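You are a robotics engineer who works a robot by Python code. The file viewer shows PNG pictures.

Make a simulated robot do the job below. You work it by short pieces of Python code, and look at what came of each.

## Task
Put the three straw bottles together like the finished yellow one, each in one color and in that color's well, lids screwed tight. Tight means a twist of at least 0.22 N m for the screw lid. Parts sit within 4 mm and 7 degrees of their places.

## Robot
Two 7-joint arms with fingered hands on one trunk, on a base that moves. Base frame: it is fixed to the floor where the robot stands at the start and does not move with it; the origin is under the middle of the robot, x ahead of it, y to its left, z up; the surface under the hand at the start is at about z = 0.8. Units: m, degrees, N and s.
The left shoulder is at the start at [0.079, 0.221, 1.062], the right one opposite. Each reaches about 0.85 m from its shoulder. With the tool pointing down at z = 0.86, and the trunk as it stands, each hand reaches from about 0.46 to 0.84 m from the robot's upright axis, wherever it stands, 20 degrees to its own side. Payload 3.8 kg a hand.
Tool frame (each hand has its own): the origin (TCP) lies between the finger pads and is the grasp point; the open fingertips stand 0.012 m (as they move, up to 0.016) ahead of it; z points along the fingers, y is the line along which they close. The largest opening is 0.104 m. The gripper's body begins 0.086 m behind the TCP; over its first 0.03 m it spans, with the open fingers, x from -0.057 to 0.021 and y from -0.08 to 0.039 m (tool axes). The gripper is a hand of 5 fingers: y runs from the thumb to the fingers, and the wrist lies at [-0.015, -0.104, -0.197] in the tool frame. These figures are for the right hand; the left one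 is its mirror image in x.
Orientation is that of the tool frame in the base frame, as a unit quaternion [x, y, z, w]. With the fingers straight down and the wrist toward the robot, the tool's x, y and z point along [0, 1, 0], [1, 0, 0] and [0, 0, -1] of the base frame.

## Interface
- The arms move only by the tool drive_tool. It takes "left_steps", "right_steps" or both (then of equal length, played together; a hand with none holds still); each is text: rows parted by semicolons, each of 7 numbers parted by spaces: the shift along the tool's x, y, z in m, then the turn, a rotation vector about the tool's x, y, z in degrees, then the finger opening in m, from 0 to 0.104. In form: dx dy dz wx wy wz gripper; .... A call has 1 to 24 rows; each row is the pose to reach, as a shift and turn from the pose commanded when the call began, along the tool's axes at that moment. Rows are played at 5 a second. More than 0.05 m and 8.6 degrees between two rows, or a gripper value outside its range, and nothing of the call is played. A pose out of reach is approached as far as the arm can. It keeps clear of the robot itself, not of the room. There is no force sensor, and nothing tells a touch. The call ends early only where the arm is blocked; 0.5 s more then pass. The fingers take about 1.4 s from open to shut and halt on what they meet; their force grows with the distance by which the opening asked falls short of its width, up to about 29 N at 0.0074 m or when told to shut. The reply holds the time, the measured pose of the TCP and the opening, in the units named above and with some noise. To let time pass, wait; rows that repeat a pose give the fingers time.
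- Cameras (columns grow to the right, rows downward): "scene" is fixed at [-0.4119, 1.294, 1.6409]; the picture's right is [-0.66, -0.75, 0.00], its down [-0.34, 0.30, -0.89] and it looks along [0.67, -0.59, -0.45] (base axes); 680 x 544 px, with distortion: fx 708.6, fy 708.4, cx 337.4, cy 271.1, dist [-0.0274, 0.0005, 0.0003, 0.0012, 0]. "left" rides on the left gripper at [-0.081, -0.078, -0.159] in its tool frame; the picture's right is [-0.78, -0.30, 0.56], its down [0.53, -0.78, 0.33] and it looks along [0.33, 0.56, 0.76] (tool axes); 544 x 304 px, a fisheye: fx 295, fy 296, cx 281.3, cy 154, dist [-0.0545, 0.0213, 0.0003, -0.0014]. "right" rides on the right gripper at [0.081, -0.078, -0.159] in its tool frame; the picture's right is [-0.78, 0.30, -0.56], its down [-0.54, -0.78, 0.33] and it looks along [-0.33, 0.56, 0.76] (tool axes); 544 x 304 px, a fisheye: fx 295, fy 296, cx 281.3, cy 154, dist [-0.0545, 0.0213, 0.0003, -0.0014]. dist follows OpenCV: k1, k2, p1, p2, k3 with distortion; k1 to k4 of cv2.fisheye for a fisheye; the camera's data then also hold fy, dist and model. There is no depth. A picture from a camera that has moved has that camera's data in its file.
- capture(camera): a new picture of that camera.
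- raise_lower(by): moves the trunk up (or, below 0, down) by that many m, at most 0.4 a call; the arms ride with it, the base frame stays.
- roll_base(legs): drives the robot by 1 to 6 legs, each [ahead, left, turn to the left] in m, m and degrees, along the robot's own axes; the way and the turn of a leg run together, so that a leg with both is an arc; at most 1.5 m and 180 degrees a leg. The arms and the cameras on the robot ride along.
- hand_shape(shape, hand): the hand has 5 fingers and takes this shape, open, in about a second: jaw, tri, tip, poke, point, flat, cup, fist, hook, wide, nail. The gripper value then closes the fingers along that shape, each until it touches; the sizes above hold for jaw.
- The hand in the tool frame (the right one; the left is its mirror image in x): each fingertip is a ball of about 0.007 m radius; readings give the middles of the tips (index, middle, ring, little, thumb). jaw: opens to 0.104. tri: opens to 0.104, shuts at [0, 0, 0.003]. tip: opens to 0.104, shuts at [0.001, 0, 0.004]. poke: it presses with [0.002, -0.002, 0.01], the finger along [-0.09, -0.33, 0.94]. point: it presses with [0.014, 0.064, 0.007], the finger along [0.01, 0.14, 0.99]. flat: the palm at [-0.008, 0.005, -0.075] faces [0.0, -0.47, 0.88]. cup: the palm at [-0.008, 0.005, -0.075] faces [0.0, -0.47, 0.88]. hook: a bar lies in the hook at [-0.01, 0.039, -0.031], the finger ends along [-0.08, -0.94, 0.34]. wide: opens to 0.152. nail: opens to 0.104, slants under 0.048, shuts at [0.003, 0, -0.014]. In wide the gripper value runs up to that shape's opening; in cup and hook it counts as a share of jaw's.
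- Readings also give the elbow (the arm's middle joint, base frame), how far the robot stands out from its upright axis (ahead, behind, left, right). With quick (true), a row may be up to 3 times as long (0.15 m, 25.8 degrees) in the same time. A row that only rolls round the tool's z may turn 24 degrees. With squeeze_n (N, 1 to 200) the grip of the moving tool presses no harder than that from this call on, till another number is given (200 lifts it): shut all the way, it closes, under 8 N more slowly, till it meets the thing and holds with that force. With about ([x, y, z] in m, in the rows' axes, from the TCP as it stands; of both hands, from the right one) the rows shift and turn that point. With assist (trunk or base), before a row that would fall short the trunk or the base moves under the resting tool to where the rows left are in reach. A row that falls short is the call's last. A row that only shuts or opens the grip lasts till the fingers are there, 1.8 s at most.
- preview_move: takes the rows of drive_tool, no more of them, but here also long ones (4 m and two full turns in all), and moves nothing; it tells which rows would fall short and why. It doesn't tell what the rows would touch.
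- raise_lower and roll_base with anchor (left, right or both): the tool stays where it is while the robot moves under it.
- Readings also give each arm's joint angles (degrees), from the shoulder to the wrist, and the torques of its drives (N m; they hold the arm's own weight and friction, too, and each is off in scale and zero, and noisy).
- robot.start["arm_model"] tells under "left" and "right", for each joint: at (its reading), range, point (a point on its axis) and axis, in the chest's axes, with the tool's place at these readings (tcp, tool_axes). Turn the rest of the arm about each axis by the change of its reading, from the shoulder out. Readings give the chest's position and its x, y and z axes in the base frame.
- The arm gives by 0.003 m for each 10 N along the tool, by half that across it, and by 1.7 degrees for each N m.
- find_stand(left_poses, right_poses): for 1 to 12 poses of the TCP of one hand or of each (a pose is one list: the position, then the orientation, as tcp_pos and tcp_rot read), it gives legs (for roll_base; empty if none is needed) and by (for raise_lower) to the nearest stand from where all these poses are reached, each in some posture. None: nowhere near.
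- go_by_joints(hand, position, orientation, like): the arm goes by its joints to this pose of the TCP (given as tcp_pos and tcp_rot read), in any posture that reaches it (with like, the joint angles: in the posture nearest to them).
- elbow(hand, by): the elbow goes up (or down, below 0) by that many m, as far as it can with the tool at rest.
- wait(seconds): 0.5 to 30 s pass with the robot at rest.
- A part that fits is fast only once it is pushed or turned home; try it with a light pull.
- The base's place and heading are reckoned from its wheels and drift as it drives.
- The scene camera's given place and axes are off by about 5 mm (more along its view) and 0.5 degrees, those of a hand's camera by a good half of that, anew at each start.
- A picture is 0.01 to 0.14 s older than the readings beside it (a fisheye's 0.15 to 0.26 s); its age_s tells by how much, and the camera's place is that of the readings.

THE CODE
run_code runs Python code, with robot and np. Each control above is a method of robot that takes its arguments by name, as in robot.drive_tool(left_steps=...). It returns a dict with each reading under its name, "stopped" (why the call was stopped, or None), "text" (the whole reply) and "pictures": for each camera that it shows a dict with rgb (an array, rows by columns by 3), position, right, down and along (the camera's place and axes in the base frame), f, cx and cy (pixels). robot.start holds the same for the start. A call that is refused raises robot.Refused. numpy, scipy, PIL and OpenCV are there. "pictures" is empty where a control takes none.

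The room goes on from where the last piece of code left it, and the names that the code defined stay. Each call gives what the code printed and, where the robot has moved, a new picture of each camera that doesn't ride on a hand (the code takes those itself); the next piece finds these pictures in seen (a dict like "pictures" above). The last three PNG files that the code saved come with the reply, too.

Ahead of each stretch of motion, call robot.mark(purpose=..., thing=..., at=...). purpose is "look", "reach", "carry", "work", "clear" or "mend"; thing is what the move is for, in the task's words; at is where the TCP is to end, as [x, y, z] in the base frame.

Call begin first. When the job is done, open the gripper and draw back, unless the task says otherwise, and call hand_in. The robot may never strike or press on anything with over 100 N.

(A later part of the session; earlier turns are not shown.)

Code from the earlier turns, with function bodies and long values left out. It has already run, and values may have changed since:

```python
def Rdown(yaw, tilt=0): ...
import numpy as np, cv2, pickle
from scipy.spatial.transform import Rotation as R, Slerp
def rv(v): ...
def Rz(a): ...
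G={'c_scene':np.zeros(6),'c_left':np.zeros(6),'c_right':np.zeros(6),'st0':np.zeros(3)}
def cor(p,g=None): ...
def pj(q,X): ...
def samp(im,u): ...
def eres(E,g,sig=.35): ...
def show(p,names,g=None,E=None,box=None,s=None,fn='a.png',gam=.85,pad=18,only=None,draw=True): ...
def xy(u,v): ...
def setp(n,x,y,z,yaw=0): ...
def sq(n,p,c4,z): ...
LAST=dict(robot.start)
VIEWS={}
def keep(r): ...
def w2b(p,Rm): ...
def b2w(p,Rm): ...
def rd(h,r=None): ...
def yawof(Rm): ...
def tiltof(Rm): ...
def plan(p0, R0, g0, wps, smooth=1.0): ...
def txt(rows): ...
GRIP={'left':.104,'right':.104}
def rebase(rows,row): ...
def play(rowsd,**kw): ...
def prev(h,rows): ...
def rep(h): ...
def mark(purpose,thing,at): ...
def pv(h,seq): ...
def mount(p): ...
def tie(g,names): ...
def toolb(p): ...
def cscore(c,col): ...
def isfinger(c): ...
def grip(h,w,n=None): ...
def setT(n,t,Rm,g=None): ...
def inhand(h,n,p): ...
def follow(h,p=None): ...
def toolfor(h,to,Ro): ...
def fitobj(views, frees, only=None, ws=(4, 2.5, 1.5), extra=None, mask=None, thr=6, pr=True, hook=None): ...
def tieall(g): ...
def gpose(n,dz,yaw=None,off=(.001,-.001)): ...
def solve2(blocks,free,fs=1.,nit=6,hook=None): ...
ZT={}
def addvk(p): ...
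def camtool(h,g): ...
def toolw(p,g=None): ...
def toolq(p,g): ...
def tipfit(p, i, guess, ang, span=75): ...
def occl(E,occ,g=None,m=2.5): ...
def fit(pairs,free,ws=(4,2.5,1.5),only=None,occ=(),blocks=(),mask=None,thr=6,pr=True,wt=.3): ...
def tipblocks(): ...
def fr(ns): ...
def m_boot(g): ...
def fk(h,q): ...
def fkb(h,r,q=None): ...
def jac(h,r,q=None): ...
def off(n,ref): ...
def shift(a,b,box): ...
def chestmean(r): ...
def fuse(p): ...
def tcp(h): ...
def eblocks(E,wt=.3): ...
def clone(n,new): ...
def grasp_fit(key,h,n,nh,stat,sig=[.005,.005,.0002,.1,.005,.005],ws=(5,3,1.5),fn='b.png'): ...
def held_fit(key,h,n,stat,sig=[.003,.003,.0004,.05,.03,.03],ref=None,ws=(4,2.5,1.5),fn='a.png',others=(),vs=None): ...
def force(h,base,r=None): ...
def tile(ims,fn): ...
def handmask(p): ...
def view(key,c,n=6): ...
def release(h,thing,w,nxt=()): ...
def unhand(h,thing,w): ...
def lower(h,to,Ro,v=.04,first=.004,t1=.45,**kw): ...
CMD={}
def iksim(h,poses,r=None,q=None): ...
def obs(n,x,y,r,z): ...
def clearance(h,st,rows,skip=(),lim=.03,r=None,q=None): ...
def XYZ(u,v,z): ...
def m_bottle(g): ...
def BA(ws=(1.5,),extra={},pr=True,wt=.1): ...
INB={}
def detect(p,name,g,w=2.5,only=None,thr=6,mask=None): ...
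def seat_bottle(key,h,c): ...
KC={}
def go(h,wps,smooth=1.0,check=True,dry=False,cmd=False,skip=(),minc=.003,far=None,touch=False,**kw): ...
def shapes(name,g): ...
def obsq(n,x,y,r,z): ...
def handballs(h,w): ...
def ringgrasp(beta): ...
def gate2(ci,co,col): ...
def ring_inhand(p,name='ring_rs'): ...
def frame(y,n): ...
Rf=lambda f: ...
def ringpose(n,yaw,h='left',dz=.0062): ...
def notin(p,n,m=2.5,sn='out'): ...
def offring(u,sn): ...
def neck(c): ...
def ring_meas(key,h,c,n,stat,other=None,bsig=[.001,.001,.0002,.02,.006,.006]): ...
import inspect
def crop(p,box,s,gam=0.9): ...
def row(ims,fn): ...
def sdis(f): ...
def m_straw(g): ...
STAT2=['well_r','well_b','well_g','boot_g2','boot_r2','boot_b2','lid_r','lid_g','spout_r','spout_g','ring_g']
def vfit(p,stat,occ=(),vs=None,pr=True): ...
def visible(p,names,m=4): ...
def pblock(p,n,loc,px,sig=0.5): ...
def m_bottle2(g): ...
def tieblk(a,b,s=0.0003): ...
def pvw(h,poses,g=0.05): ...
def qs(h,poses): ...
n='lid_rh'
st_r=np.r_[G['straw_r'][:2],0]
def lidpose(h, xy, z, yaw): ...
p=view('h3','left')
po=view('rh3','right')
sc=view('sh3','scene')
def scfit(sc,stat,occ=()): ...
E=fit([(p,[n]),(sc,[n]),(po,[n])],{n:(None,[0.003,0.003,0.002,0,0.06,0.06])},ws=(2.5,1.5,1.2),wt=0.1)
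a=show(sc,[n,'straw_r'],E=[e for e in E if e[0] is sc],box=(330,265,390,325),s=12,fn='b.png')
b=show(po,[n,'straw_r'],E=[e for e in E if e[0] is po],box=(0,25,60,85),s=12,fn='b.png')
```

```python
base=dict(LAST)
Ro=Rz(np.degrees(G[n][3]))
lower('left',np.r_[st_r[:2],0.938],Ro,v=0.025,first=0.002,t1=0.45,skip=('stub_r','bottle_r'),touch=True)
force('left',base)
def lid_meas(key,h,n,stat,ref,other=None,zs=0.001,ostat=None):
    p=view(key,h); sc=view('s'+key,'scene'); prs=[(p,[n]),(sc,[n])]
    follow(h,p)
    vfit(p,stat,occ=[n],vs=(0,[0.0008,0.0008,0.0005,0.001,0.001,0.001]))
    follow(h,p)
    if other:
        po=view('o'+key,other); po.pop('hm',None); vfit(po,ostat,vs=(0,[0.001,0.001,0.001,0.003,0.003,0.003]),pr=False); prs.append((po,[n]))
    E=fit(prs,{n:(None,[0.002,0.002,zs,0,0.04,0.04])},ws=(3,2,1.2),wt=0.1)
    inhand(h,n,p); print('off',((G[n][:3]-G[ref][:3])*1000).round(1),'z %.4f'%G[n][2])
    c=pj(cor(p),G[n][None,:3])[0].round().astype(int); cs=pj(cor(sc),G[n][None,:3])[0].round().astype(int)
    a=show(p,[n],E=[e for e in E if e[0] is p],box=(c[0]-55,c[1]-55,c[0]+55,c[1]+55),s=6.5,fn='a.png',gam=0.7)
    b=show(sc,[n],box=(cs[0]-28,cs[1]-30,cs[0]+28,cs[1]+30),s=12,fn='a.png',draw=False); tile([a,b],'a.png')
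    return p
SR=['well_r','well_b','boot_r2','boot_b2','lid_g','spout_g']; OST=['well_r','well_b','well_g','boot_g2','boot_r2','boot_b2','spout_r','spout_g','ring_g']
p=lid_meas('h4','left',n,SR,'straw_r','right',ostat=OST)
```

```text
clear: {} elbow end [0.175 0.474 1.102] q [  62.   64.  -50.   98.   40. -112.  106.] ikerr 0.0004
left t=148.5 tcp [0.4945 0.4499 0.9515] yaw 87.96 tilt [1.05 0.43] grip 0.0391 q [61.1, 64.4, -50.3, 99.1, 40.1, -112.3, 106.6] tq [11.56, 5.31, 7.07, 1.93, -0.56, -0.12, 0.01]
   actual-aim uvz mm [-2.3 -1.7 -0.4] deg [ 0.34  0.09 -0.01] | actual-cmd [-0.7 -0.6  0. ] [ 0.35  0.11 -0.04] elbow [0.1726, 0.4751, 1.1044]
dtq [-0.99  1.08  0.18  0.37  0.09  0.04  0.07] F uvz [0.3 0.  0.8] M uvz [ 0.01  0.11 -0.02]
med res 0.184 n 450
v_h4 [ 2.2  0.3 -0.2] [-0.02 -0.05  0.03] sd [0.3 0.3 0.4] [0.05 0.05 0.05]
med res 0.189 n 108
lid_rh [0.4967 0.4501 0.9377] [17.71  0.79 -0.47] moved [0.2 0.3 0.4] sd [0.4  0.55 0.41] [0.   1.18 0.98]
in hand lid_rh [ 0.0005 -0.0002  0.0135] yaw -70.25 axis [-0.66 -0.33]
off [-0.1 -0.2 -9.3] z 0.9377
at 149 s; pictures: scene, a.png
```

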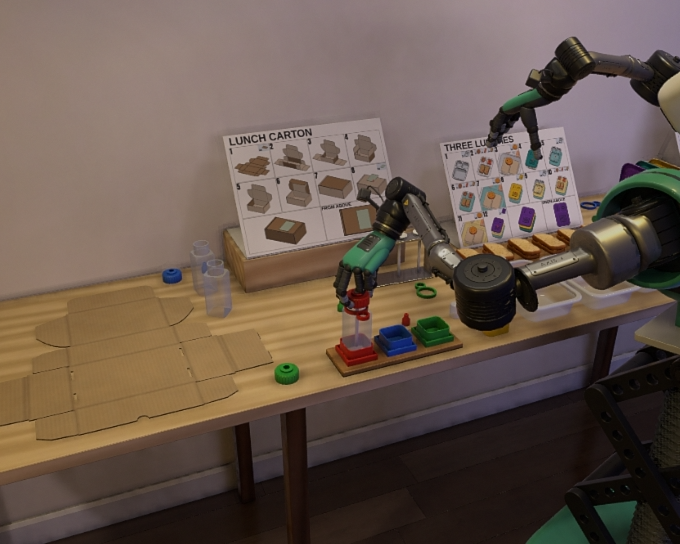

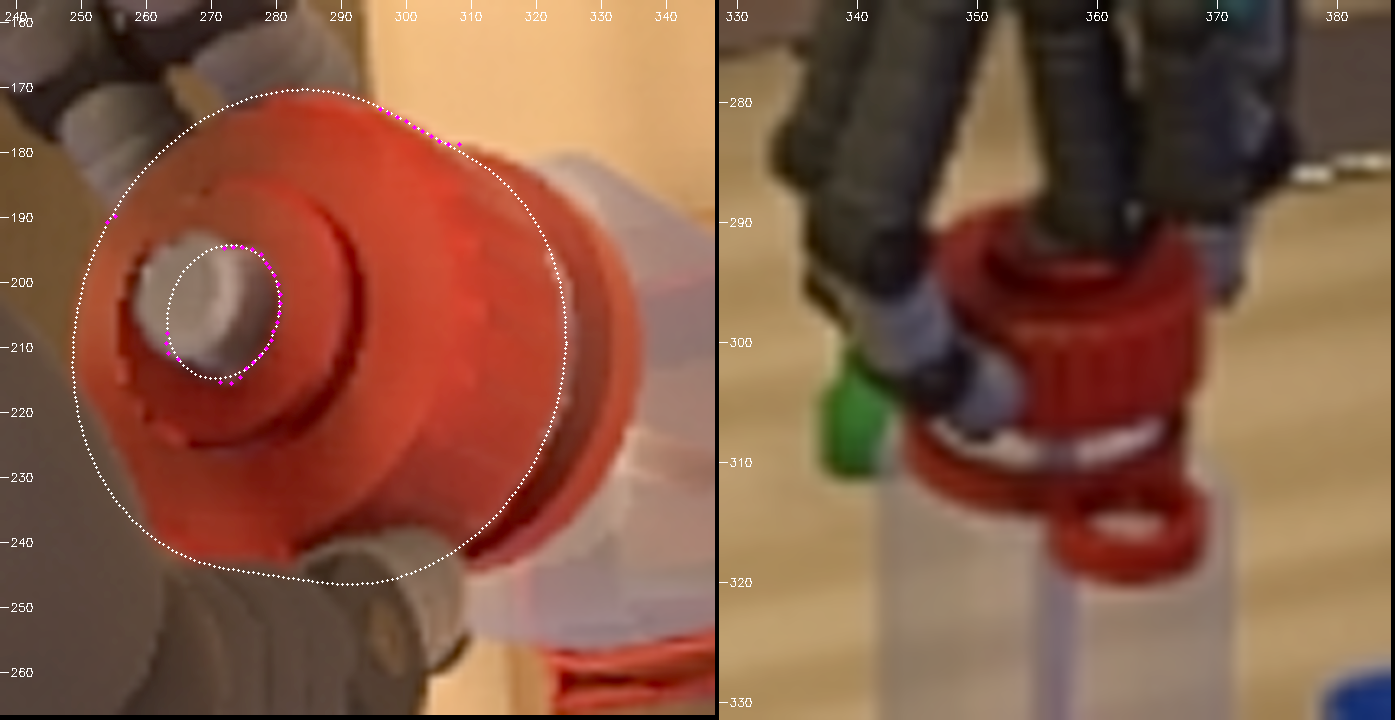

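```python
rows_=[]
for k,q in VIEWS.items():
    if q['cam']=='left' and 'vk' in q and np.any(G[q['vk']]!=0):
        t,Rm=toolw(q); q2={a:b for a,b in q.items() if a!='vk'}; t0,Rm0=toolw(q2)
        rows_.append((k,yawof(Rm),t0,(t-t0)*1000, np.array(q['rd']['left_tcp_pos'])-t0, q['rd']['robot x, y, heading'],q['rd']['chest position']))
for r_ in sorted(rows_,key=lambda r:r[1]): print(r_[0],'%.0f'%r_[1],r_[2].round(3),r_[3].round(1),'read-fused',(r_[4]*1000).round(1),r_[5],r_[6])
```

```text
e2 -87 [0.56  0.053 0.812] [-0.2  0.4  0.1] read-fused [-0.2  0.3 -0.1] [-0.0012, 0.0013, -0.2] [0.0034, -0.0004, 1.178]
e1 -87 [0.562 0.052 0.836] [ 0.2  1.5 -0.3] read-fused [-0.1  0.5  0.3] [-0.0012, 0.0013, -0.2] [0.0034, -0.0002, 1.1781]
b1 -27 [0.591 0.224 0.826] [-0.3 -0.6  0.7] read-fused [ 0.6 -0.5  1.1] [-0.0012, 0.0013, -0.2] [0.0394, 0.0007, 1.0727]
b2 -27 [0.591 0.224 0.826] [-0.5  0.1 -0.1] read-fused [ 0.5 -0.5  0.7] [-0.0012, 0.0013, -0.2] [0.0395, 0.0007, 1.0726]
a2 -22 [0.634 0.447 0.824] [-0.2  0.3 -0. ] read-fused [ 0.8  0.2 -0.2] [-0.0012, 0.0013, -0.2] [0.0407, -0.0011, 1.071]
a1 -21 [0.638 0.453 0.886] [0.2 0.1 0. ] read-fused [ 0.1  0.7 -0.2] [-0.0012, 0.0013, -0.2] [0.0408, 0.0003, 1.0704]
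c6 -20 [0.468 0.365 0.84 ] [-0.4  0.5 -0. ] read-fused [ 0.3 -0.2 -0.4] [-0.0012, 0.0013, -0.2] [0.0411, -0.0006, 1.0712]
c5 -20 [0.468 0.365 0.84 ] [-0.6 -0.  -0.2] read-fused [ 0.3 -0.2 -0.5] [-0.0012, 0.0013, -0.2] [0.0411, -0.0005, 1.0712]
c4 -20 [0.467 0.363 0.843] [-0.2 -0.5  0.4] read-fused [-0.  -0.5  0.1] [-0.0012, 0.0012, -0.2] [0.0408, -0.0009, 1.0718]
a4 -19 [0.441 0.28  0.857] [0.6 0.4 1.1] read-fused [-0.4  0.2 -0.2] [-0.0012, 0.0013, -0.2] [0.0405, -0.0011, 1.0713]
c3 -19 [0.467 0.363 0.858] [-0.3 -1.  -0. ] read-fused [ 0.5 -0.2 -0.2] [-0.0012, 0.0013, -0.2] [0.0407, 0.0007, 1.0714]
a7 -19 [0.443 0.28  0.843] [ 0.  -0.2 -0.1] read-fused [0.1 0.5 0. ] [-0.0012, 0.0013, -0.2] [0.0406, 0.0006, 1.071]
a6 -19 [0.444 0.279 0.836] [-0.5 -0.1 -0.2] read-fused [-0.2 -0.4  0.3] [-0.0012, 0.0013, -0.2] [0.0393, -0.0001, 1.072]
b3 -19 [0.499 0.451 0.858] [ 0.   0.4 -0.1] read-fused [0.3 0.  0.3] [-0.0012, 0.0013, -0.2] [0.0397, 0.0007, 1.0722]
e9 -19 [0.619 0.249 0.822] [0.5 0.3 0.1] read-fused [ 0.1 -1.  -0.7] [-0.0012, 0.0013, -0.2] [0.0016, -0.0001, 1.1789]
b4 -18 [0.499 0.451 0.838] [ 0.2 -0.3 -0. ] read-fused [0.4 0.3 0.6] [-0.0012, 0.0013, -0.2] [0.0396, 0.0007, 1.0723]
b5 -18 [0.499 0.451 0.839] [ 0.  -0.1  0.1] read-fused [0.2 0.4 0.4] [-0.0012, 0.0013, -0.2] [0.0396, 0.0007, 1.0722]
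d7 -18 [0.499 0.451 1.009] [-0.6 -0.4  1.6] read-fused [-0.3  0.3 -0.2] [-0.0013, 0.0013, -0.2] [0.0035, -0.0001, 1.1782]
d6 -18 [0.499 0.448 0.912] [-0.2  0.6 -0.7] read-fused [ 0.1 -0.1 -1.1] [-0.0012, 0.0013, -0.2] [0.0412, 0.0004, 1.0702]
d4 -18 [0.5   0.45  0.911] [-0.4 -0.3 -0.7] read-fused [-0.2  0.2 -1.2] [-0.0012, 0.0013, -0.2] [0.0414, 0.0002, 1.0713]
d5 -18 [0.5   0.45  0.909] [-0.2 -0.4 -0.4] read-fused [-0.1  0.1 -0.6] [-0.0012, 0.0013, -0.2] [0.0396, -0.0008, 1.0701]
d3 -18 [0.499 0.45  0.944] [ 0.2  0.1 -0.9] read-fused [ 0.4 -0.1 -1. ] [-0.0012, 0.0013, -0.2] [0.0414, 0.0004, 1.0713]
g1 -15 [0.716 0.173 0.971] [-0.  -0.4 -1. ] read-fused [ 0.9  0.5 -0.3] [-0.0012, 0.0013, -0.2] [0.0044, -0.0001, 1.1777]
g2 -15 [0.717 0.172 0.935] [-0.1  0.9 -0.1] read-fused [ 0.8 -0.2 -1.1] [-0.0012, 0.0013, -0.2] [0.0045, -0.0002, 1.1777]
e5 -9 [0.448 0.412 0.835] [ 0.4 -0.1 -0.8] read-fused [ 0.6  0.1 -0.6] [-0.0012, 0.0013, -0.2] [0.0016, -0.0001, 1.1783]
e6 -9 [0.447 0.414 0.834] [ 0.  -0.1 -0.5] read-fused [ 0.1  0.6 -0.5] [-0.0012, 0.0013, -0.2] [0.0016, -0.0001, 1.1784]
e4 -8 [0.436 0.395 0.854] [ 0.3  0.  -0.5] read-fused [ 0.8 -0.4 -0.8] [-0.0012, 0.0013, -0.2] [0.0016, -0.0001, 1.1784]
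0left -0 [0.261 0.379 1.087] [ 0.4 -0.2  0.2] read-fused [-0.4 -0.4 -0.1] [-0.0012, 0.0013, -0.2] [0.0407, 0.0003, 1.0709]
d1 6 [0.729 0.395 0.9  ] [-0.   0.1 -0.2] read-fused [ 0.9  0.2 -0.7] [-0.0012, 0.0013, -0.2] [0.0414, 0.0003, 1.0716]
d2 6 [0.727 0.394 0.895] [-0.   0.1 -0.2] read-fused [ 0.3 -0.5 -1.2] [-0.0012, 0.0013, -0.2] [0.0414, 0.0003, 1.0716]
g5 15 [0.494 0.45  0.96 ] [ 0.2  0.  -0.2] read-fused [-0.2 -0.  -0.9] [-0.0012, 0.0013, -0.2] [0.002, -0.0001, 1.1782]
g4 15 [0.494 0.45  0.97 ] [ 0.   0.  -0.1] read-fused [ 0.9 -0.  -0.6] [-0.0012, 0.0013, -0.2] [0.0037, -0.0002, 1.1776]
g3 15 [0.495 0.448 1.089] [ 0.3  0.1 -0.1] read-fused [ 1.1 -0.1 -0.8] [-0.0012, 0.0013, -0.2] [0.0038, -0.0001, 1.1776]
f1 23 [0.632 0.245 0.817] [ 1.1  0.3 -0.2] read-fused [ 0.2  0.2 -1. ] [-0.0012, 0.0013, -0.2] [0.0017, -0.0001, 1.1785]
f4 58 [0.604 0.259 0.794] [ 1.6  0.5 -0.2] read-fused [0.7 0.2 0. ] [-0.0012, 0.0013, -0.2] [0.0013, -0.0002, 1.1789]
f2 58 [0.606 0.26  0.821] [ 1.9  0.  -0.7] read-fused [0.4 0.5 0.2] [-0.0012, 0.0013, -0.2] [0.0016, -0.0002, 1.1789]
h1 70 [0.61  0.348 0.855] [1.5 1.  0.2] read-fused [ 0.1 -0.8 -0.9] [-0.0012, 0.0013, -0.2] [0.0023, 0.0016, 1.1775]
h2 70 [0.608 0.352 0.813] [ 0.8  0.1 -0. ] read-fused [0.5 0.2 0.6] [-0.0012, 0.0013, -0.2] [0.0027, 0.0008, 1.1795]
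f6 70 [0.472 0.46  0.945] [ 1.3 -0.1 -0.5] read-fused [ 0.8 -0.  -0.3] [-0.0012, 0.0013, -0.2] [0.0014, 0.0, 1.1787]
f9 72 [0.471 0.458 0.914] [ 1.2  0.7 -0.2] read-fused [ 1.2 -0.2 -0. ] [-0.0012, 0.0013, -0.2] [0.0015, -0.0001, 1.1787]
g0 72 [0.471 0.458 0.914] [ 1.2  0.7 -0.1] read-fused [ 1.2 -0.2 -0. ] [-0.0012, 0.0013, -0.2] [0.0015, -0.0001, 1.1787]
f8 72 [0.47  0.458 0.915] [ 1.9  0.7 -0.2] read-fused [ 0.4 -0.8 -0.7] [-0.0012, 0.0013, -0.2] [0.0016, 0.0, 1.1787]
f7 72 [0.471 0.459 0.939] [ 0.9  0.7 -0.3] read-fused [-0.1  0.  -0.9] [-0.0012, 0.0013, -0.2] [0.0016, 0.0, 1.1787]
e3 79 [0.499 0.455 0.96 ] [ 1.1  0.5 -0.3] read-fused [ 0.6  0.2 -0.6] [-0.0012, 0.0013, -0.2] [0.0017, -0.0001, 1.1784]
h4 88 [0.494 0.45  0.951] [ 2.4  0.3 -0.3] read-fused [ 0.1 -0.6 -1.2] [-0.0012, 0.0013, -0.2] [0.003, 0.0008, 1.176]
h3 88 [0.497 0.452 0.972] [ 1.7  0.7 -0.4] read-fused [ 0.6  0.1 -0.3] [-0.0012, 0.0013, -0.2] [0.0028, 0.0008, 1.176]
at 149 s; pictures: none, as the robot has not moved
```

```python
A_=[];b_=[]
for r_ in rows_:
    c,s_=np.cos(np.radians(r_[1])),np.sin(np.radians(r_[1]))
    A_+= [[1,0,c,-s_],[0,1,s_,c]]; b_+=list(r_[3][:2])
VM=np.linalg.lstsq(np.array(A_),np.array(b_),rcond=None)[0]/1000; print(VM*1000, np.std(np.array(A_)@VM*1000-b_))
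def vmod(yaw): return np.r_[VM[:2]+Rz(yaw)[:2,:2]@VM[2:],0]
base=dict(LAST)
c0,Rc=CMD['left']; print(c0, KC['left'][0], tcp('left')[0])
mark('work','red lid',np.r_[st_r[:2],0.943])
go('left',[(c0+[0,0,-0.0055],Rc,None,0.012)],cmd=True,skip=('stub_r','bottle_r'),touch=True)
force('left',base)
p=lid_meas('h5','left',n,SR,'straw_r','right',ostat=OST)
```

```text
[ 0.4637  0.9403 -0.2081 -1.0266] 0.38030040569153345
[0.4972 0.4508 0.9519] [0.4953 0.4502 0.9515] [0.4969 0.4502 0.9512]
   clear: {} elbow end [0.174 0.474 1.1  ] q [  61.   64.  -50.   98.   40. -112.  106.] ikerr 0.0002
left t=149.9 tcp [0.495  0.4508 0.9493] yaw 88.04 tilt [1.2  0.42] grip 0.0397 q [60.7, 64.4, -50.3, 99.0, 39.9, -111.8, 106.8] tq [9.36, 3.74, 4.83, 1.05, 0.03, -0.14, -0.13]
   actual-aim uvz mm [-2.1 -0.7  2.9] deg [ 0.37 -0.06  0.07] | actual-cmd [-0.5  0.4  3.3] [ 0.37 -0.04  0.04] elbow [0.172, 0.4738, 1.1019]
dtq [-2.2  -1.57 -2.24 -0.88  0.59 -0.02 -0.14] F uvz [0.1 0.  5.7] M uvz [-0.01 -0.09  0.03]
med res 0.189 n 459
v_h5 [ 1.4 -0.1 -0.2] [-0.01 -0.04  0.01] sd [0.3 0.3 0.3] [0.05 0.05 0.05]
med res 0.218 n 122
lid_rh [0.4961 0.4506 0.9361] [17.78  1.79 -0.69] moved [-0.2  0.   0.6] sd [0.36 0.47 0.39] [0.   0.99 0.89]
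in hand lid_rh [ 0.0006 -0.0002  0.0129] yaw -70.26 axis [-0.6  -1.37]
off [ -0.7   0.4 -10.9] z 0.9361
at 150 s; pictures: scene, a.png
```

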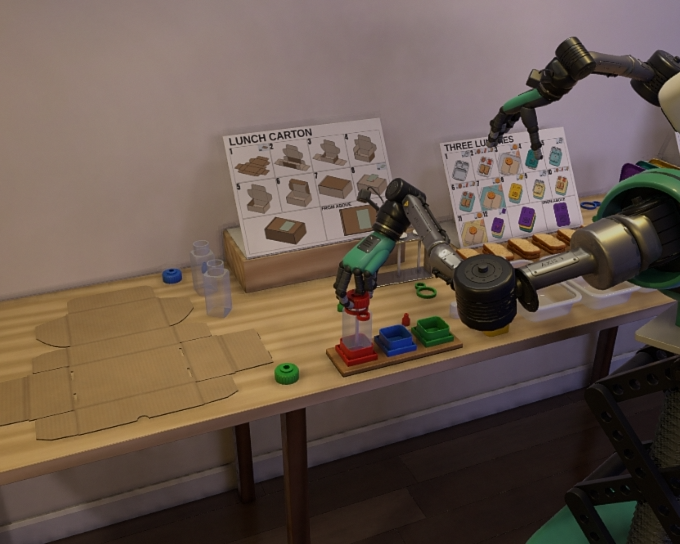

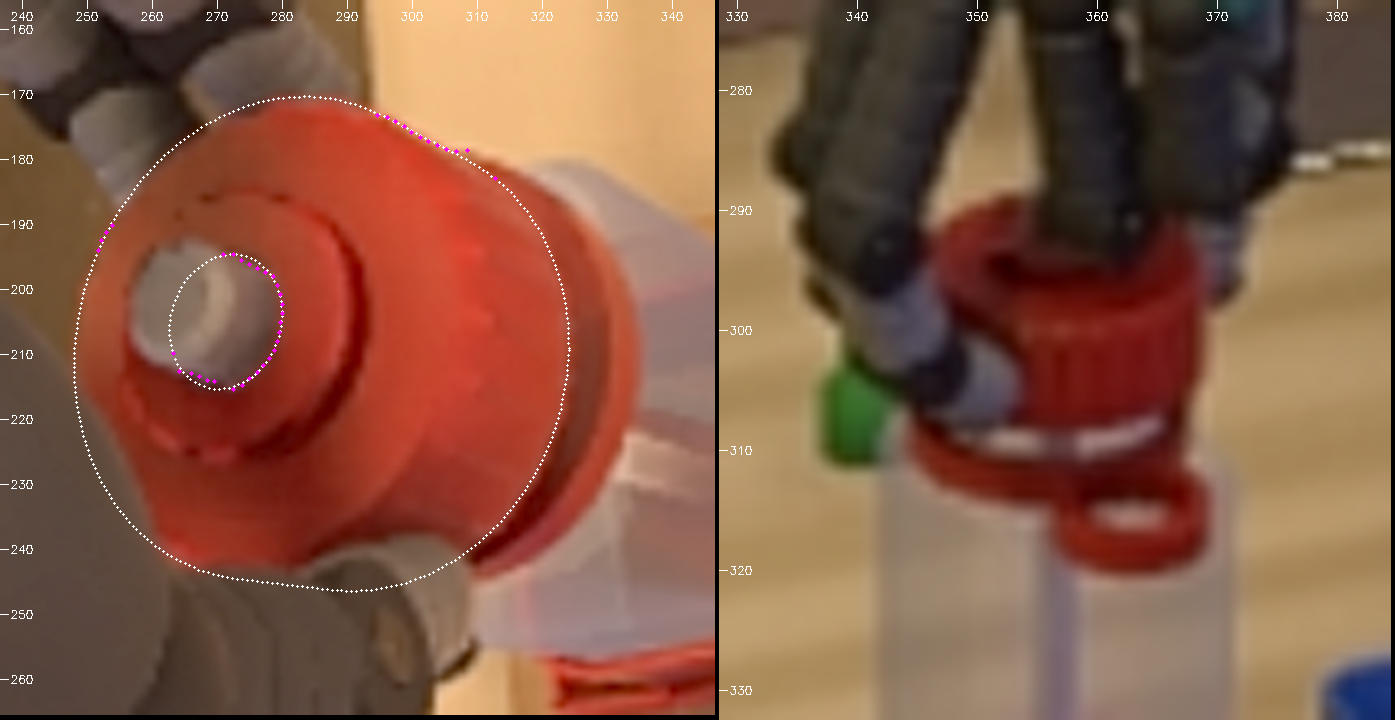

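```python
def sweep_rows(h,axis,akin,dyaw,dz,g,rate=8.45,blend=5,Rb=None):
    p0,R0=KC[h]
    N=int(np.ceil(abs(dyaw)/rate+1.2)); 
    w=np.ones(N); w[0]=0.4; w[-1]=0.4
    f=np.cumsum(w)/w.sum()
    c0=p0+R0@akin; rows=[]
    for i,fi in enumerate(f):
        b=min(1,(i+1)/blend)
        Rs=R0 if Rb is None else rv(b*R.from_matrix(Rb@R0.T).as_rotvec())@R0
        Rm=Rz(dyaw*fi)@Rs
        c=np.r_[c0[:2]+(np.array(axis[:2])-c0[:2])*b,c0[2]+dz*fi]
        t=c-Rm@akin
        v=R.from_matrix(R0.T@Rm).as_rotvec(); a=np.linalg.norm(v)
        if rows and a>1e-6:
            v2=v*(a-2*np.pi)/a
            if np.linalg.norm(np.degrees(v2)-rows[-1][3:6])<np.linalg.norm(np.degrees(v)-rows[-1][3:6]): v=v2
        rows.append(np.r_[R0.T@(t-p0),np.degrees(v),g])
    return np.array(rows),(t,Rm)
def sweep(h,axis,akin,dyaw,dz,g=None,dry=False,rate=8.45,Rb=None,**kw):
    rows,end=sweep_rows(h,axis,akin,dyaw,dz,GRIP[h] if g is None else g,rate,Rb=Rb)
    ok,t=prev(h,rows)
    if dry or not ok: print(len(rows),t); return
    old=KC[h]
    r=play({h:rows},**kw)
    KC[h]=end; CMD[h]=(end[0]+vmod(yawof(end[1])),end[1])
    rep(h); p,Rm=tcp(h)
    dr=np.degrees(R.from_matrix(Rm@end[1].T).as_rotvec())
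    print('   actual-cmd mm',((p-end[0])*1000).round(1),'deg',dr.round(2),'stopped',r.get('stopped'),'tips',LAST[h+'_fingertips'])
    return r
AX=np.array([0.4960,0.4498]); AK=np.array([-0.0004,-0.0004,0.013])
sweep('left',AX,AK,-186,-0.0015,dry=True)
print(clearance('left',KC['left'],sweep_rows('left',AX,AK,-186,-0.0015,0.04)[0],('stub_r','bottle_r')) if False else '')
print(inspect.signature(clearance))
```

```text
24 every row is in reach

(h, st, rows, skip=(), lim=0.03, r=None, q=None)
at 150 s; pictures: scene
```

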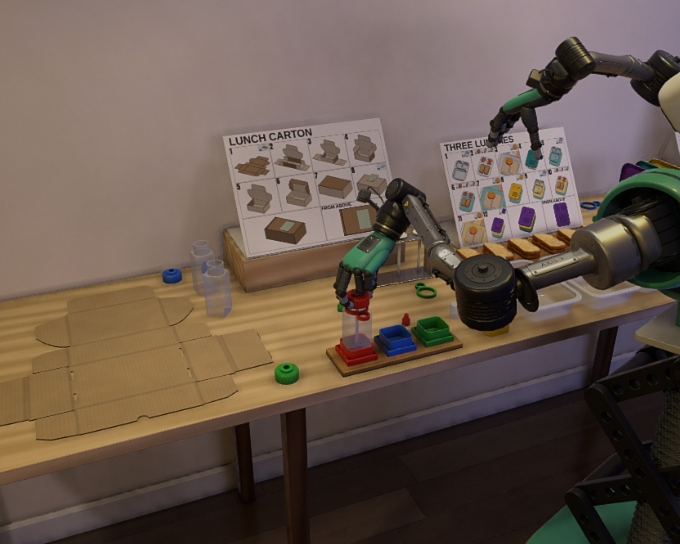

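```python
print(GRIP)
sweep('left',AX,AK,-178,-0.0015)
print(visible(view('tmp','left'),STAT2))
SR2=['well_r','well_b','well_g','boot_r2','boot_b2','boot_g2','spout_r']
p=lid_meas('h6','left',n,SR2,'straw_r',None,zs=0.001)
```

```text
{'left': 0.0, 'right': 0.104}
left t=154.9 tcp [0.4956 0.4492 0.9471] yaw -89.82 tilt [-0.83 -0.13] grip 0.0391 q [70.6, 60.4, -50.2, 54.8, 107.2, -102.2, -94.5] tq [11.14, 4.19, 4.82, 2.15, 0.44, 0.23, -0.12]
   actual-cmd mm [-1.1 -0.3  2.6] deg [-0.01 -0.21  0.18] stopped None tips [[-0.0078, 0.0264, 0.004], [0.009, 0.0246, 0.0027], [0.0246, -0.0044, -0.0661], [0.037, -0.0057, -0.0707], [0.001, -0.0301, 0.0027]]
['well_r', 'well_b', 'well_g', 'boot_g2', 'boot_r2', 'boot_b2', 'lid_r', 'spout_r', 'spout_g', 'ring_g']
med res 0.213 n 660
v_h6 [ 0.3  1.  -0.3] [ 0.03 -0.02 -0.01] sd [0.3 0.3 0.4] [0.05 0.05 0.05]
med res 0.173 n 85
lid_rh [0.4972 0.4508 0.9343] [-160.07   -0.8     0.18] moved [0.9 0.4 0.4] sd [0.41 0.65 0.77] [0.   0.86 0.67]
in hand lid_rh [ 0.0016 -0.0006  0.0124] yaw -70.25 axis [-0.65 -0.71]
off [  0.5   0.6 -12.7] z 0.9343
at 155 s; pictures: scene, a.png
```

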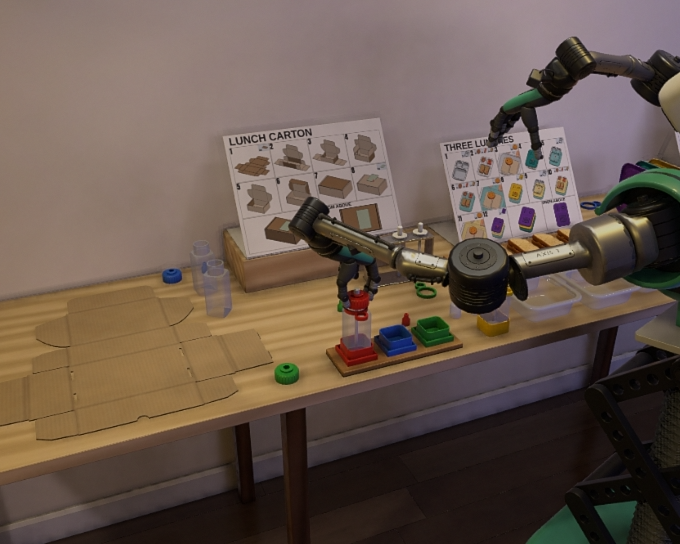

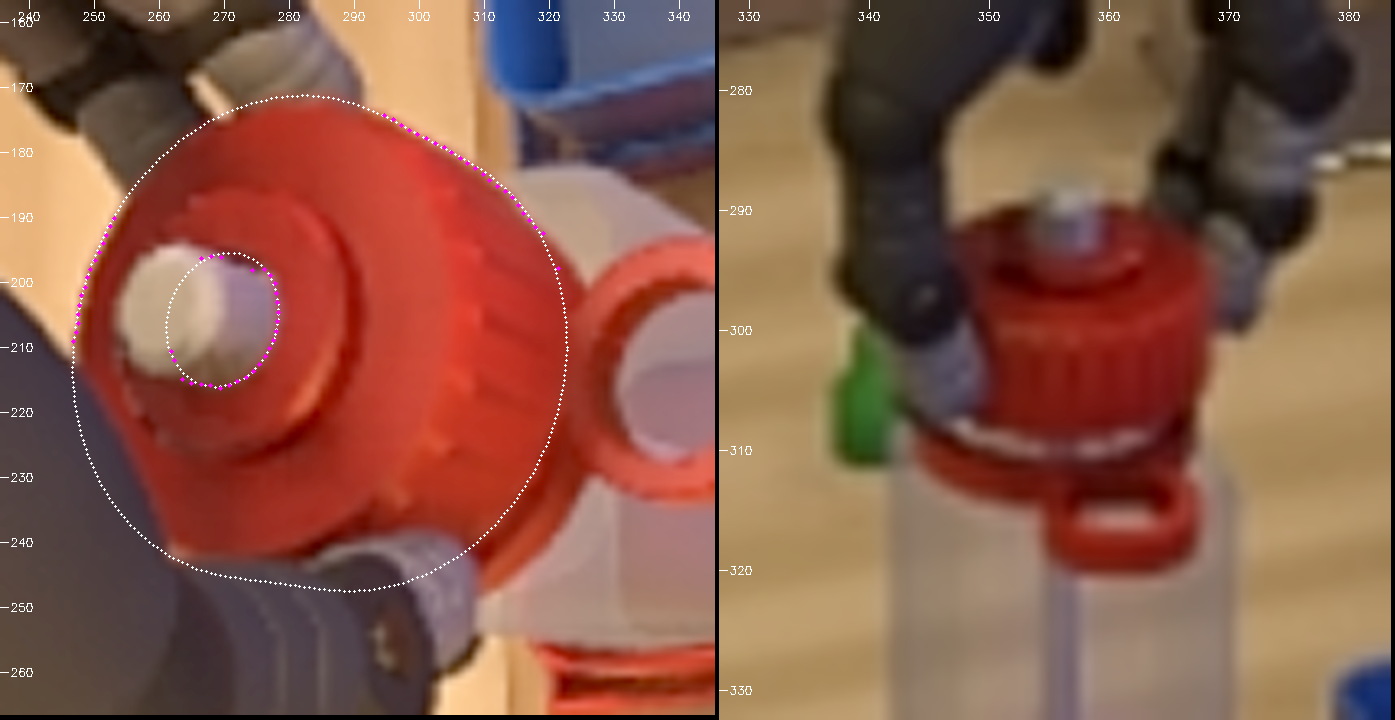

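```python
def rel_rows(h,poses,gs):
    p0,R0=KC[h]; rows=[]
    for (t,Rm),g in zip(poses,gs):
        v=R.from_matrix(R0.T@Rm).as_rotvec(); a=np.linalg.norm(v)
        if rows and a>1e-6:
            v2=v*(a-2*np.pi)/a
            if np.linalg.norm(np.degrees(v2)-rows[-1][3:6])<np.linalg.norm(np.degrees(v)-rows[-1][3:6]): v=v2
        rows.append(np.r_[R0.T@(t-p0),np.degrees(v),g])
    return np.array(rows)
def ramp(total,rate,first=8.0):
    a=abs(total); s=np.sign(total)
    if a<=2*first: N=int(np.ceil(a/first)); return total*np.arange(1,N+1)/N
    N=int(np.ceil((a-2*first)/rate))
    return s*np.cumsum([first]+[(a-2*first)/N]*N+[first]) if (a-2*first)/N>=first*0.8 else total*np.arange(1,N+3)/(N+2)
def runrows(h,rows,end,dry=False,**kw):
    ok,t=prev(h,rows)
    if dry or not ok: print(len(rows),t); return
    r=play({h:rows},**kw)
    KC[h]=end; CMD[h]=(end[0]+vmod(yawof(end[1])),end[1])
    rep(h); p,Rm=tcp(h)
    dr=np.degrees(R.from_matrix(Rm@end[1].T).as_rotvec())
    print('   actual-cmd mm',((p-end[0])*1000).round(1),'deg',dr.round(2),'stopped',r.get('stopped'),'tips',LAST[h+'_fingertips'])
    return r
def regrip(h,axis,akin,yaw1,z,wopen=0.066,dry=False,rate=20,**kw):
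    p0,R0=KC[h]; y0=yawof(R0)
    while y0>yaw1: y0-=360
    ys=y0+ramp(yaw1-y0,rate)
    tend=np.r_[axis[:2],z]-Rdown(yaw1)@np.r_[akin[:2],0]
    tmid=np.r_[axis[:2],z]
    poses=[(p0,R0)]+[(tmid,Rdown(y)) for y in ys[:-1]]+[(tend,Rdown(yaw1))]*2
    gs=[wopen]*(len(poses)-1)+[0.0]
    return runrows(h,rel_rows(h,poses,gs),poses[-1],dry,**kw)
regrip('left',AX,AK,95,0.9472)
p=lid_meas('h7','left',n,SR,'straw_r','right',ostat=OST)
```

```text
left t=160.2 tcp [0.4957 0.451  0.9467] yaw 95.02 tilt [-0.15  0.01] grip 0.0407 q [64.7, 61.8, -54.0, 94.3, 41.6, -115.5, 111.4] tq [12.4, 4.21, 6.74, 1.64, -0.64, -0.21, 0.02]
   actual-cmd mm [ 0.1  0.8 -0.5] deg [0.01 0.15 0.02] stopped None tips [[-0.0088, 0.027, 0.0043], [0.0086, 0.0255, 0.0044], [0.0253, -0.0063, -0.0569], [0.0358, -0.0079, -0.0631], [-0.0006, -0.0303, 0.0031]]
med res 0.160 n 452
v_h7 [ 1.6  0.7 -0.1] [-0.03 -0.03  0.01] sd [0.3 0.3 0.3] [0.05 0.05 0.05]
med res 0.256 n 115
lid_rh [0.4957 0.4507 0.9342] [24.74  1.63  0.26] moved [-0.1 -0.3  0.1] sd [0.52 0.61 0.44] [0.   1.44 1.23]
in hand lid_rh [ 0.0017 -0.0009  0.0123] yaw -70.26 axis [-0.01 -1.6 ]
off [ -1.    0.4 -12.8] z 0.9342
at 160 s; pictures: scene, a.png
```

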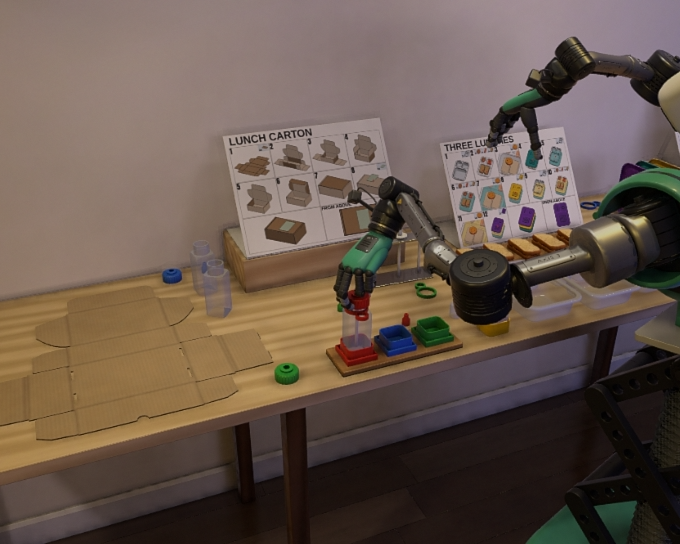

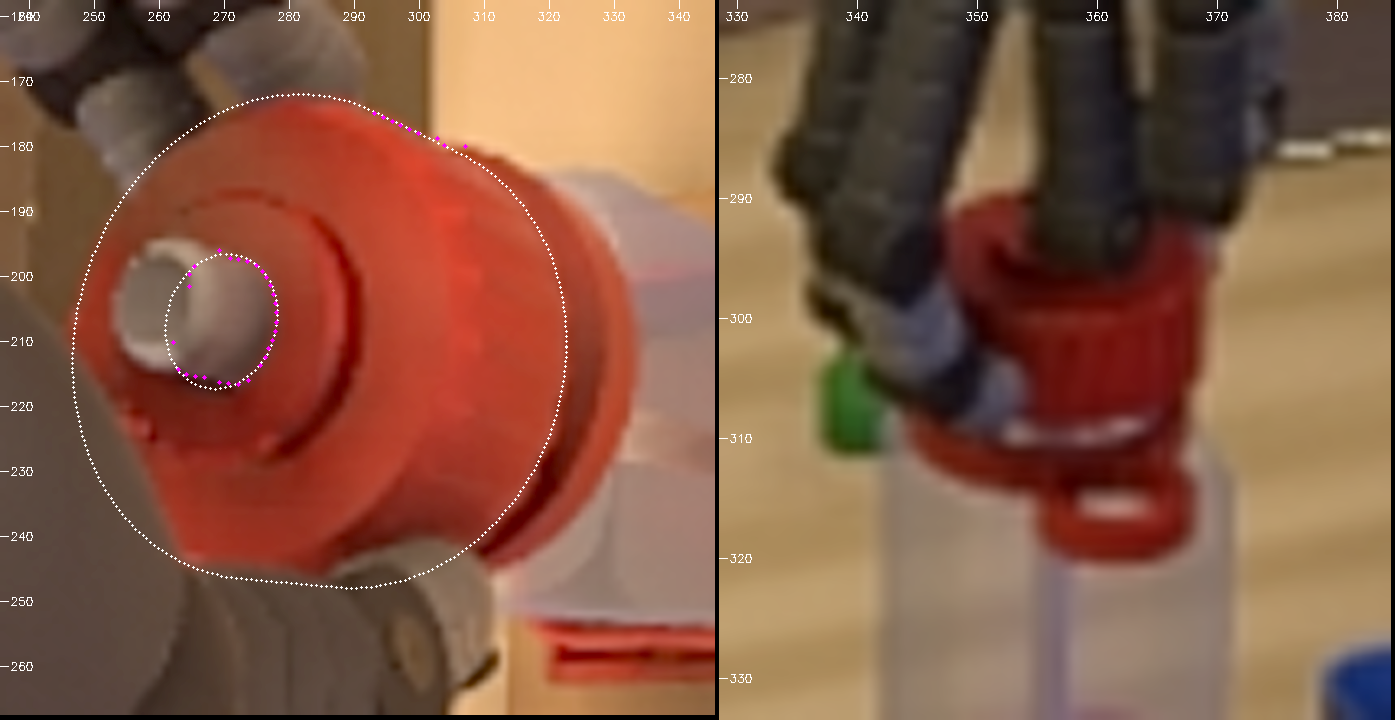

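```python
def twist(h,axis,akin,dyaw,dz,rate=12,dry=False,**kw):
    p0,R0=KC[h]; y0=yawof(R0)
    ys=ramp(dyaw,rate,first=min(6.0,rate))
    c0=p0+R0@np.r_[akin[:2],0]; poses=[]
    for i,y in enumerate(ys):
        b=min(1,(i+1)/5); Rm=Rdown(y0+y)
        c=np.r_[c0[:2]+(np.array(axis[:2])-c0[:2])*b,c0[2]+dz*y/dyaw]
        poses.append((c-Rm@np.r_[akin[:2],0],Rm))
    return runrows(h,rel_rows(h,poses,[GRIP[h]]*len(poses)),poses[-1],dry,**kw)
AK=np.array([0.0,-0.0004,0.013])
try:
    twist('left',AX,AK,-205,-0.003)
except robot.Refused as e:
    print('refused',e)
p=lid_meas('h8','left',n,SR2,'straw_r',None,zs=0.001)
```

```text
left t=164.5 tcp [0.4962 0.4489 0.945 ] yaw -110.22 tilt [0.24 0.03] grip 0.038 q [77.8, 53.0, -55.7, 44.0, 101.7, -113.2, -115.2] tq [15.11, 2.47, 4.76, 2.03, 0.57, -0.26, -0.08]
   actual-cmd mm [ 0.3 -0.6  0.8] deg [ 0.03 -0.24 -0.22] stopped None tips [[-0.0088, 0.0254, 0.0038], [0.0093, 0.0261, 0.0039], [0.0246, -0.0039, -0.0648], [0.0373, -0.005, -0.0709], [-0.0003, -0.0292, 0.0032]]
med res 0.495 n 458
v_h8 [-0.4  1.2 -0.1] [ 0.02 -0.02  0.03] sd [0.3 0.4 0.4] [0.05 0.05 0.06]
med res 0.186 n 77
lid_rh [0.4985 0.4499 0.9332] [179.55  -0.58   0.47] moved [ 0.8 -0.6  0.7] sd [0.35 0.67 0.71] [0.   0.75 0.92]
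in hand lid_rh [ 0.0026 -0.0007  0.0116] yaw -70.26 axis [ 0.44 -0.83]
off [  1.7  -0.3 -13.8] z 0.9332
at 164 s; pictures: scene, a.png
```

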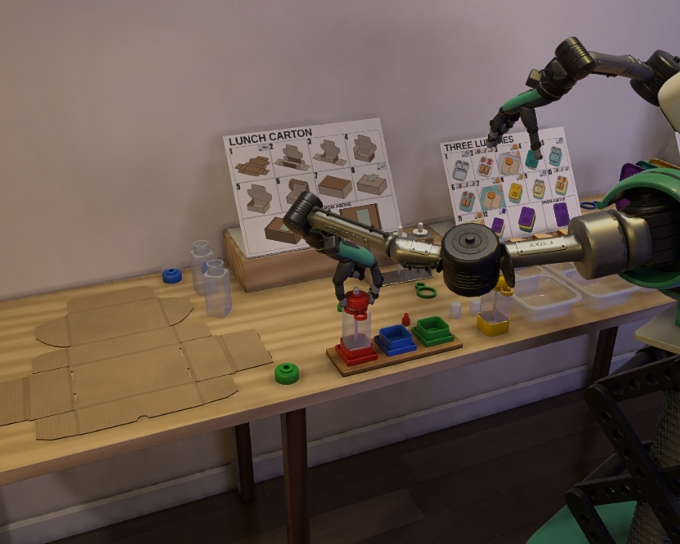

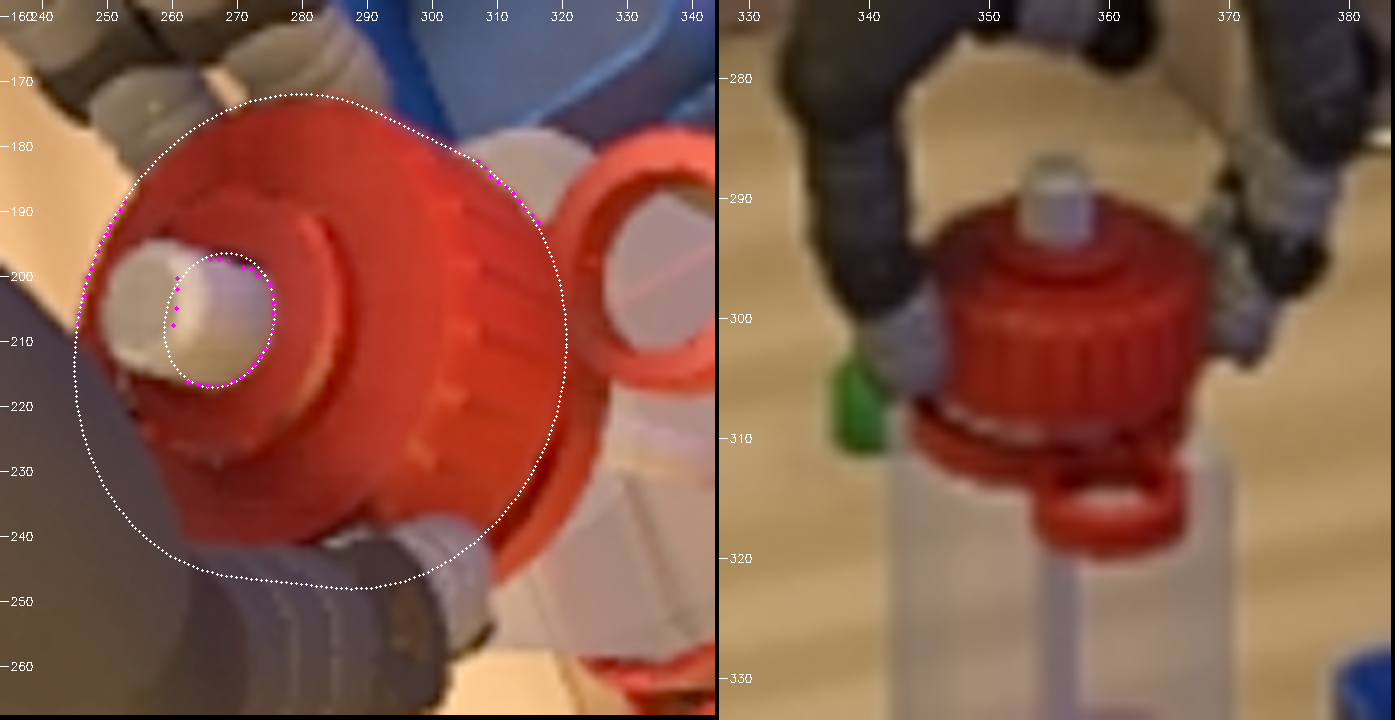

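```python
sc=VIEWS['sh8']; po=view('oh8','right'); po.pop('hm',None)
vfit(po,['well_r','well_b','well_g','boot_g2','boot_b2','spout_r','spout_g','ring_g'],vs=(0,[0.001,0.001,0.001,0.003,0.003,0.003]))
G[p['vk']][:]=0
vfit(p,['well_r','well_b','well_g','boot_b2','boot_g2','spout_r','spout_g'],occ=[n,'bottle_r'],vs=(0,[0.0008,0.0008,0.0005,0.001,0.001,0.001]))
clone('boot_r2','boot_r3'); clone('bottle_r','bottle_r2'); INB['bottle_r2']='boot_r3'; clone('ring_r3','ring_r4')
print(ZT)
E=fit([(p,['boot_r3','bottle_r2','ring_r4']),(sc,['boot_r3','bottle_r2','ring_r4']),(po,['boot_r3','bottle_r2','ring_r4'])],{k:(None,[0.002,0.002,0.001,0.1,0.02,0.02]) for k in ['boot_r3','bottle_r2','ring_r4']},ws=(3,2,1.2),occ=[n],only={'boot':['out'],'bottle':['out'],'ring':['lout','lin']},wt=0.1)
a=show(p,['boot_r3','bottle_r2','ring_r4','well_r'],E=[e for e in E if e[0] is p],box=(280,150,420,290),s=6,fn='a.png')
b=show(sc,['boot_r3','bottle_r2','ring_r4','well_r'],E=[e for e in E if e[0] is sc],box=(325,280,390,372),s=9,fn='a.png'); tile([a,b],'a.png')
a=show(p,[],box=(0,0,544,304),s=2,fn='b.png',draw=False)
```

```text
med res 0.168 n 558
v_oh8 [-0.  -0.2  0.1] [-0.02 -0.07  0.04] sd [0.8 0.8 0.8] [0.09 0.08 0.09]
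med res 0.414 n 382
v_h8 [-0.2  1.3 -0.1] [ 0.02 -0.02  0.02] sd [0.4 0.4 0.4] [0.05 0.05 0.06]
{'well_r': 'zb', 'well_b': 'zb', 'well_g': 'zb', 'boot_r': 'zt', 'boot_g': 'zt', 'boot_b': 'zt', 'lid_r': 'zt', 'lid_g': 'zt', 'ring_r': 'zt', 'ring_g': 'zt', 'spout_r': 'zt', 'spout_g': 'zt', 'boot_g2': 'zb', 'bottle_1': 'zt', 'boot_r2': 'zb', 'boot_b2': 'zb', 'cap_1': 'zt', 'cap_2': 'zt', 'ring_r2': 'zt'}
med res 0.208 n 291
boot_r3 [0.4967 0.4467 0.8119] [-17.5    0.43   0.24] moved [ 0.  -4.2 -0.5] sd [0.88 0.78 0.96] [2.34 1.13 1.09]
bottle_r2 [0.4968 0.4509 0.8152] [-21.2    0.09   0.81] moved [0.3 0.2 0.1] sd [0.98 1.13 0.89] [1.51 0.82 0.65]
ring_r4 [0.4994 0.4497 0.9211] [150.85   1.38   0.75] moved [3.3 0.2 1. ] sd [0.86 1.5  0.58] [2.8  0.87 0.9 ]
at 164 s; pictures: a.png, b.png
```

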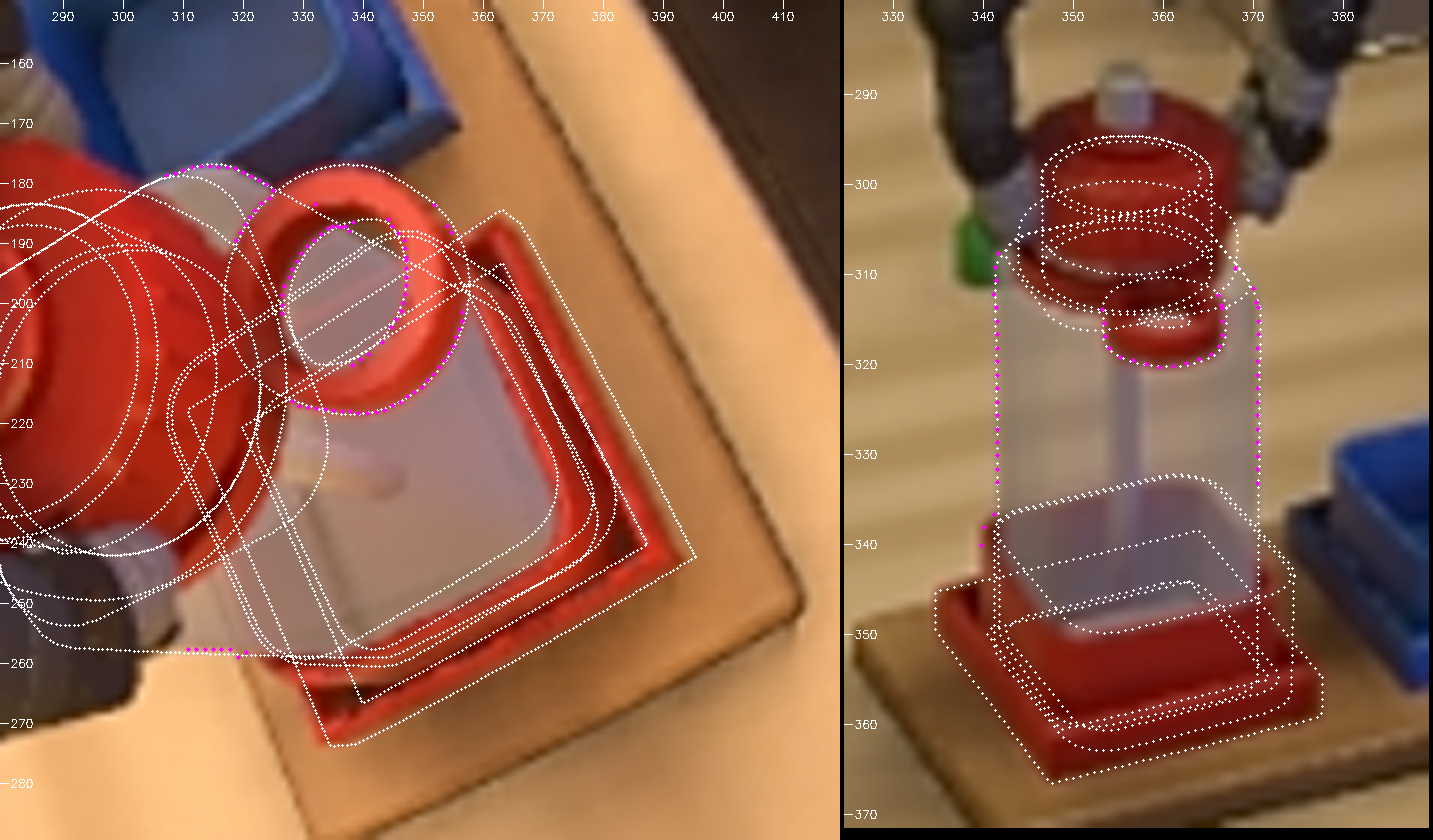

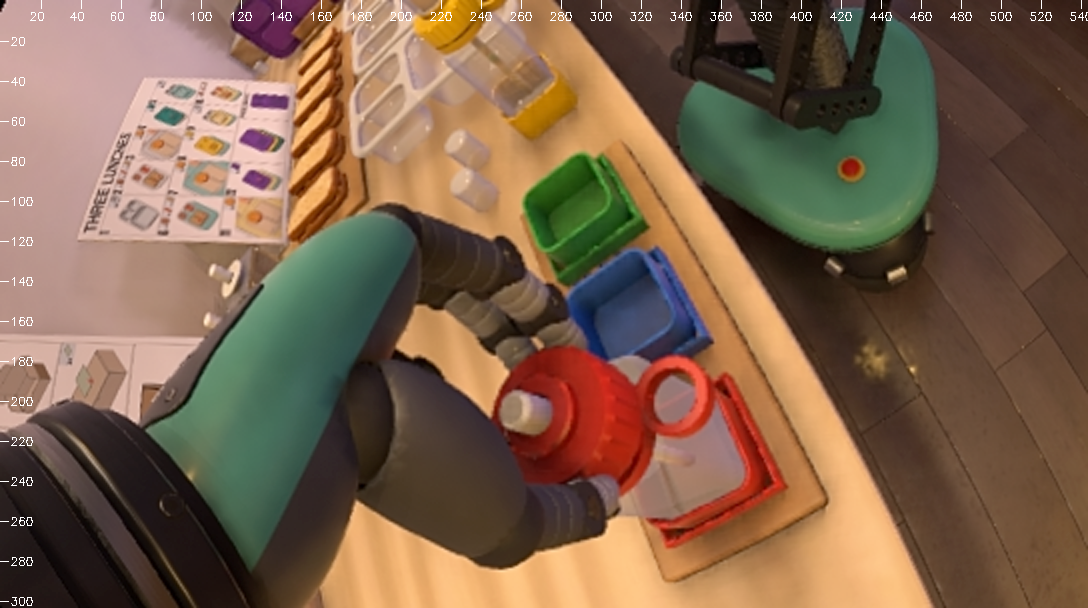

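```python
a=show(sc,[],box=(335,280,380,325),s=16,fn='a.png',draw=False,gam=0.65)
b=show(sc,[],box=(475,255,520,300),s=16,fn='a.png',draw=False,gam=0.65); tile([a,b],'a.png')
a=show(p,['lid_y','ring_y','cap_y'],box=(190,0,300,80),s=8,fn='b.png'); b=show(p,[],box=(190,0,300,80),s=8,fn='b.png',draw=False); tile([a,b],'b.png')
q=VIEWS['h6']
a=show(q,[],box=(0,0,544,304),s=2,fn='c.png',draw=False)
```

```text
at 164 s; pictures: a.png, b.png, c.png
```

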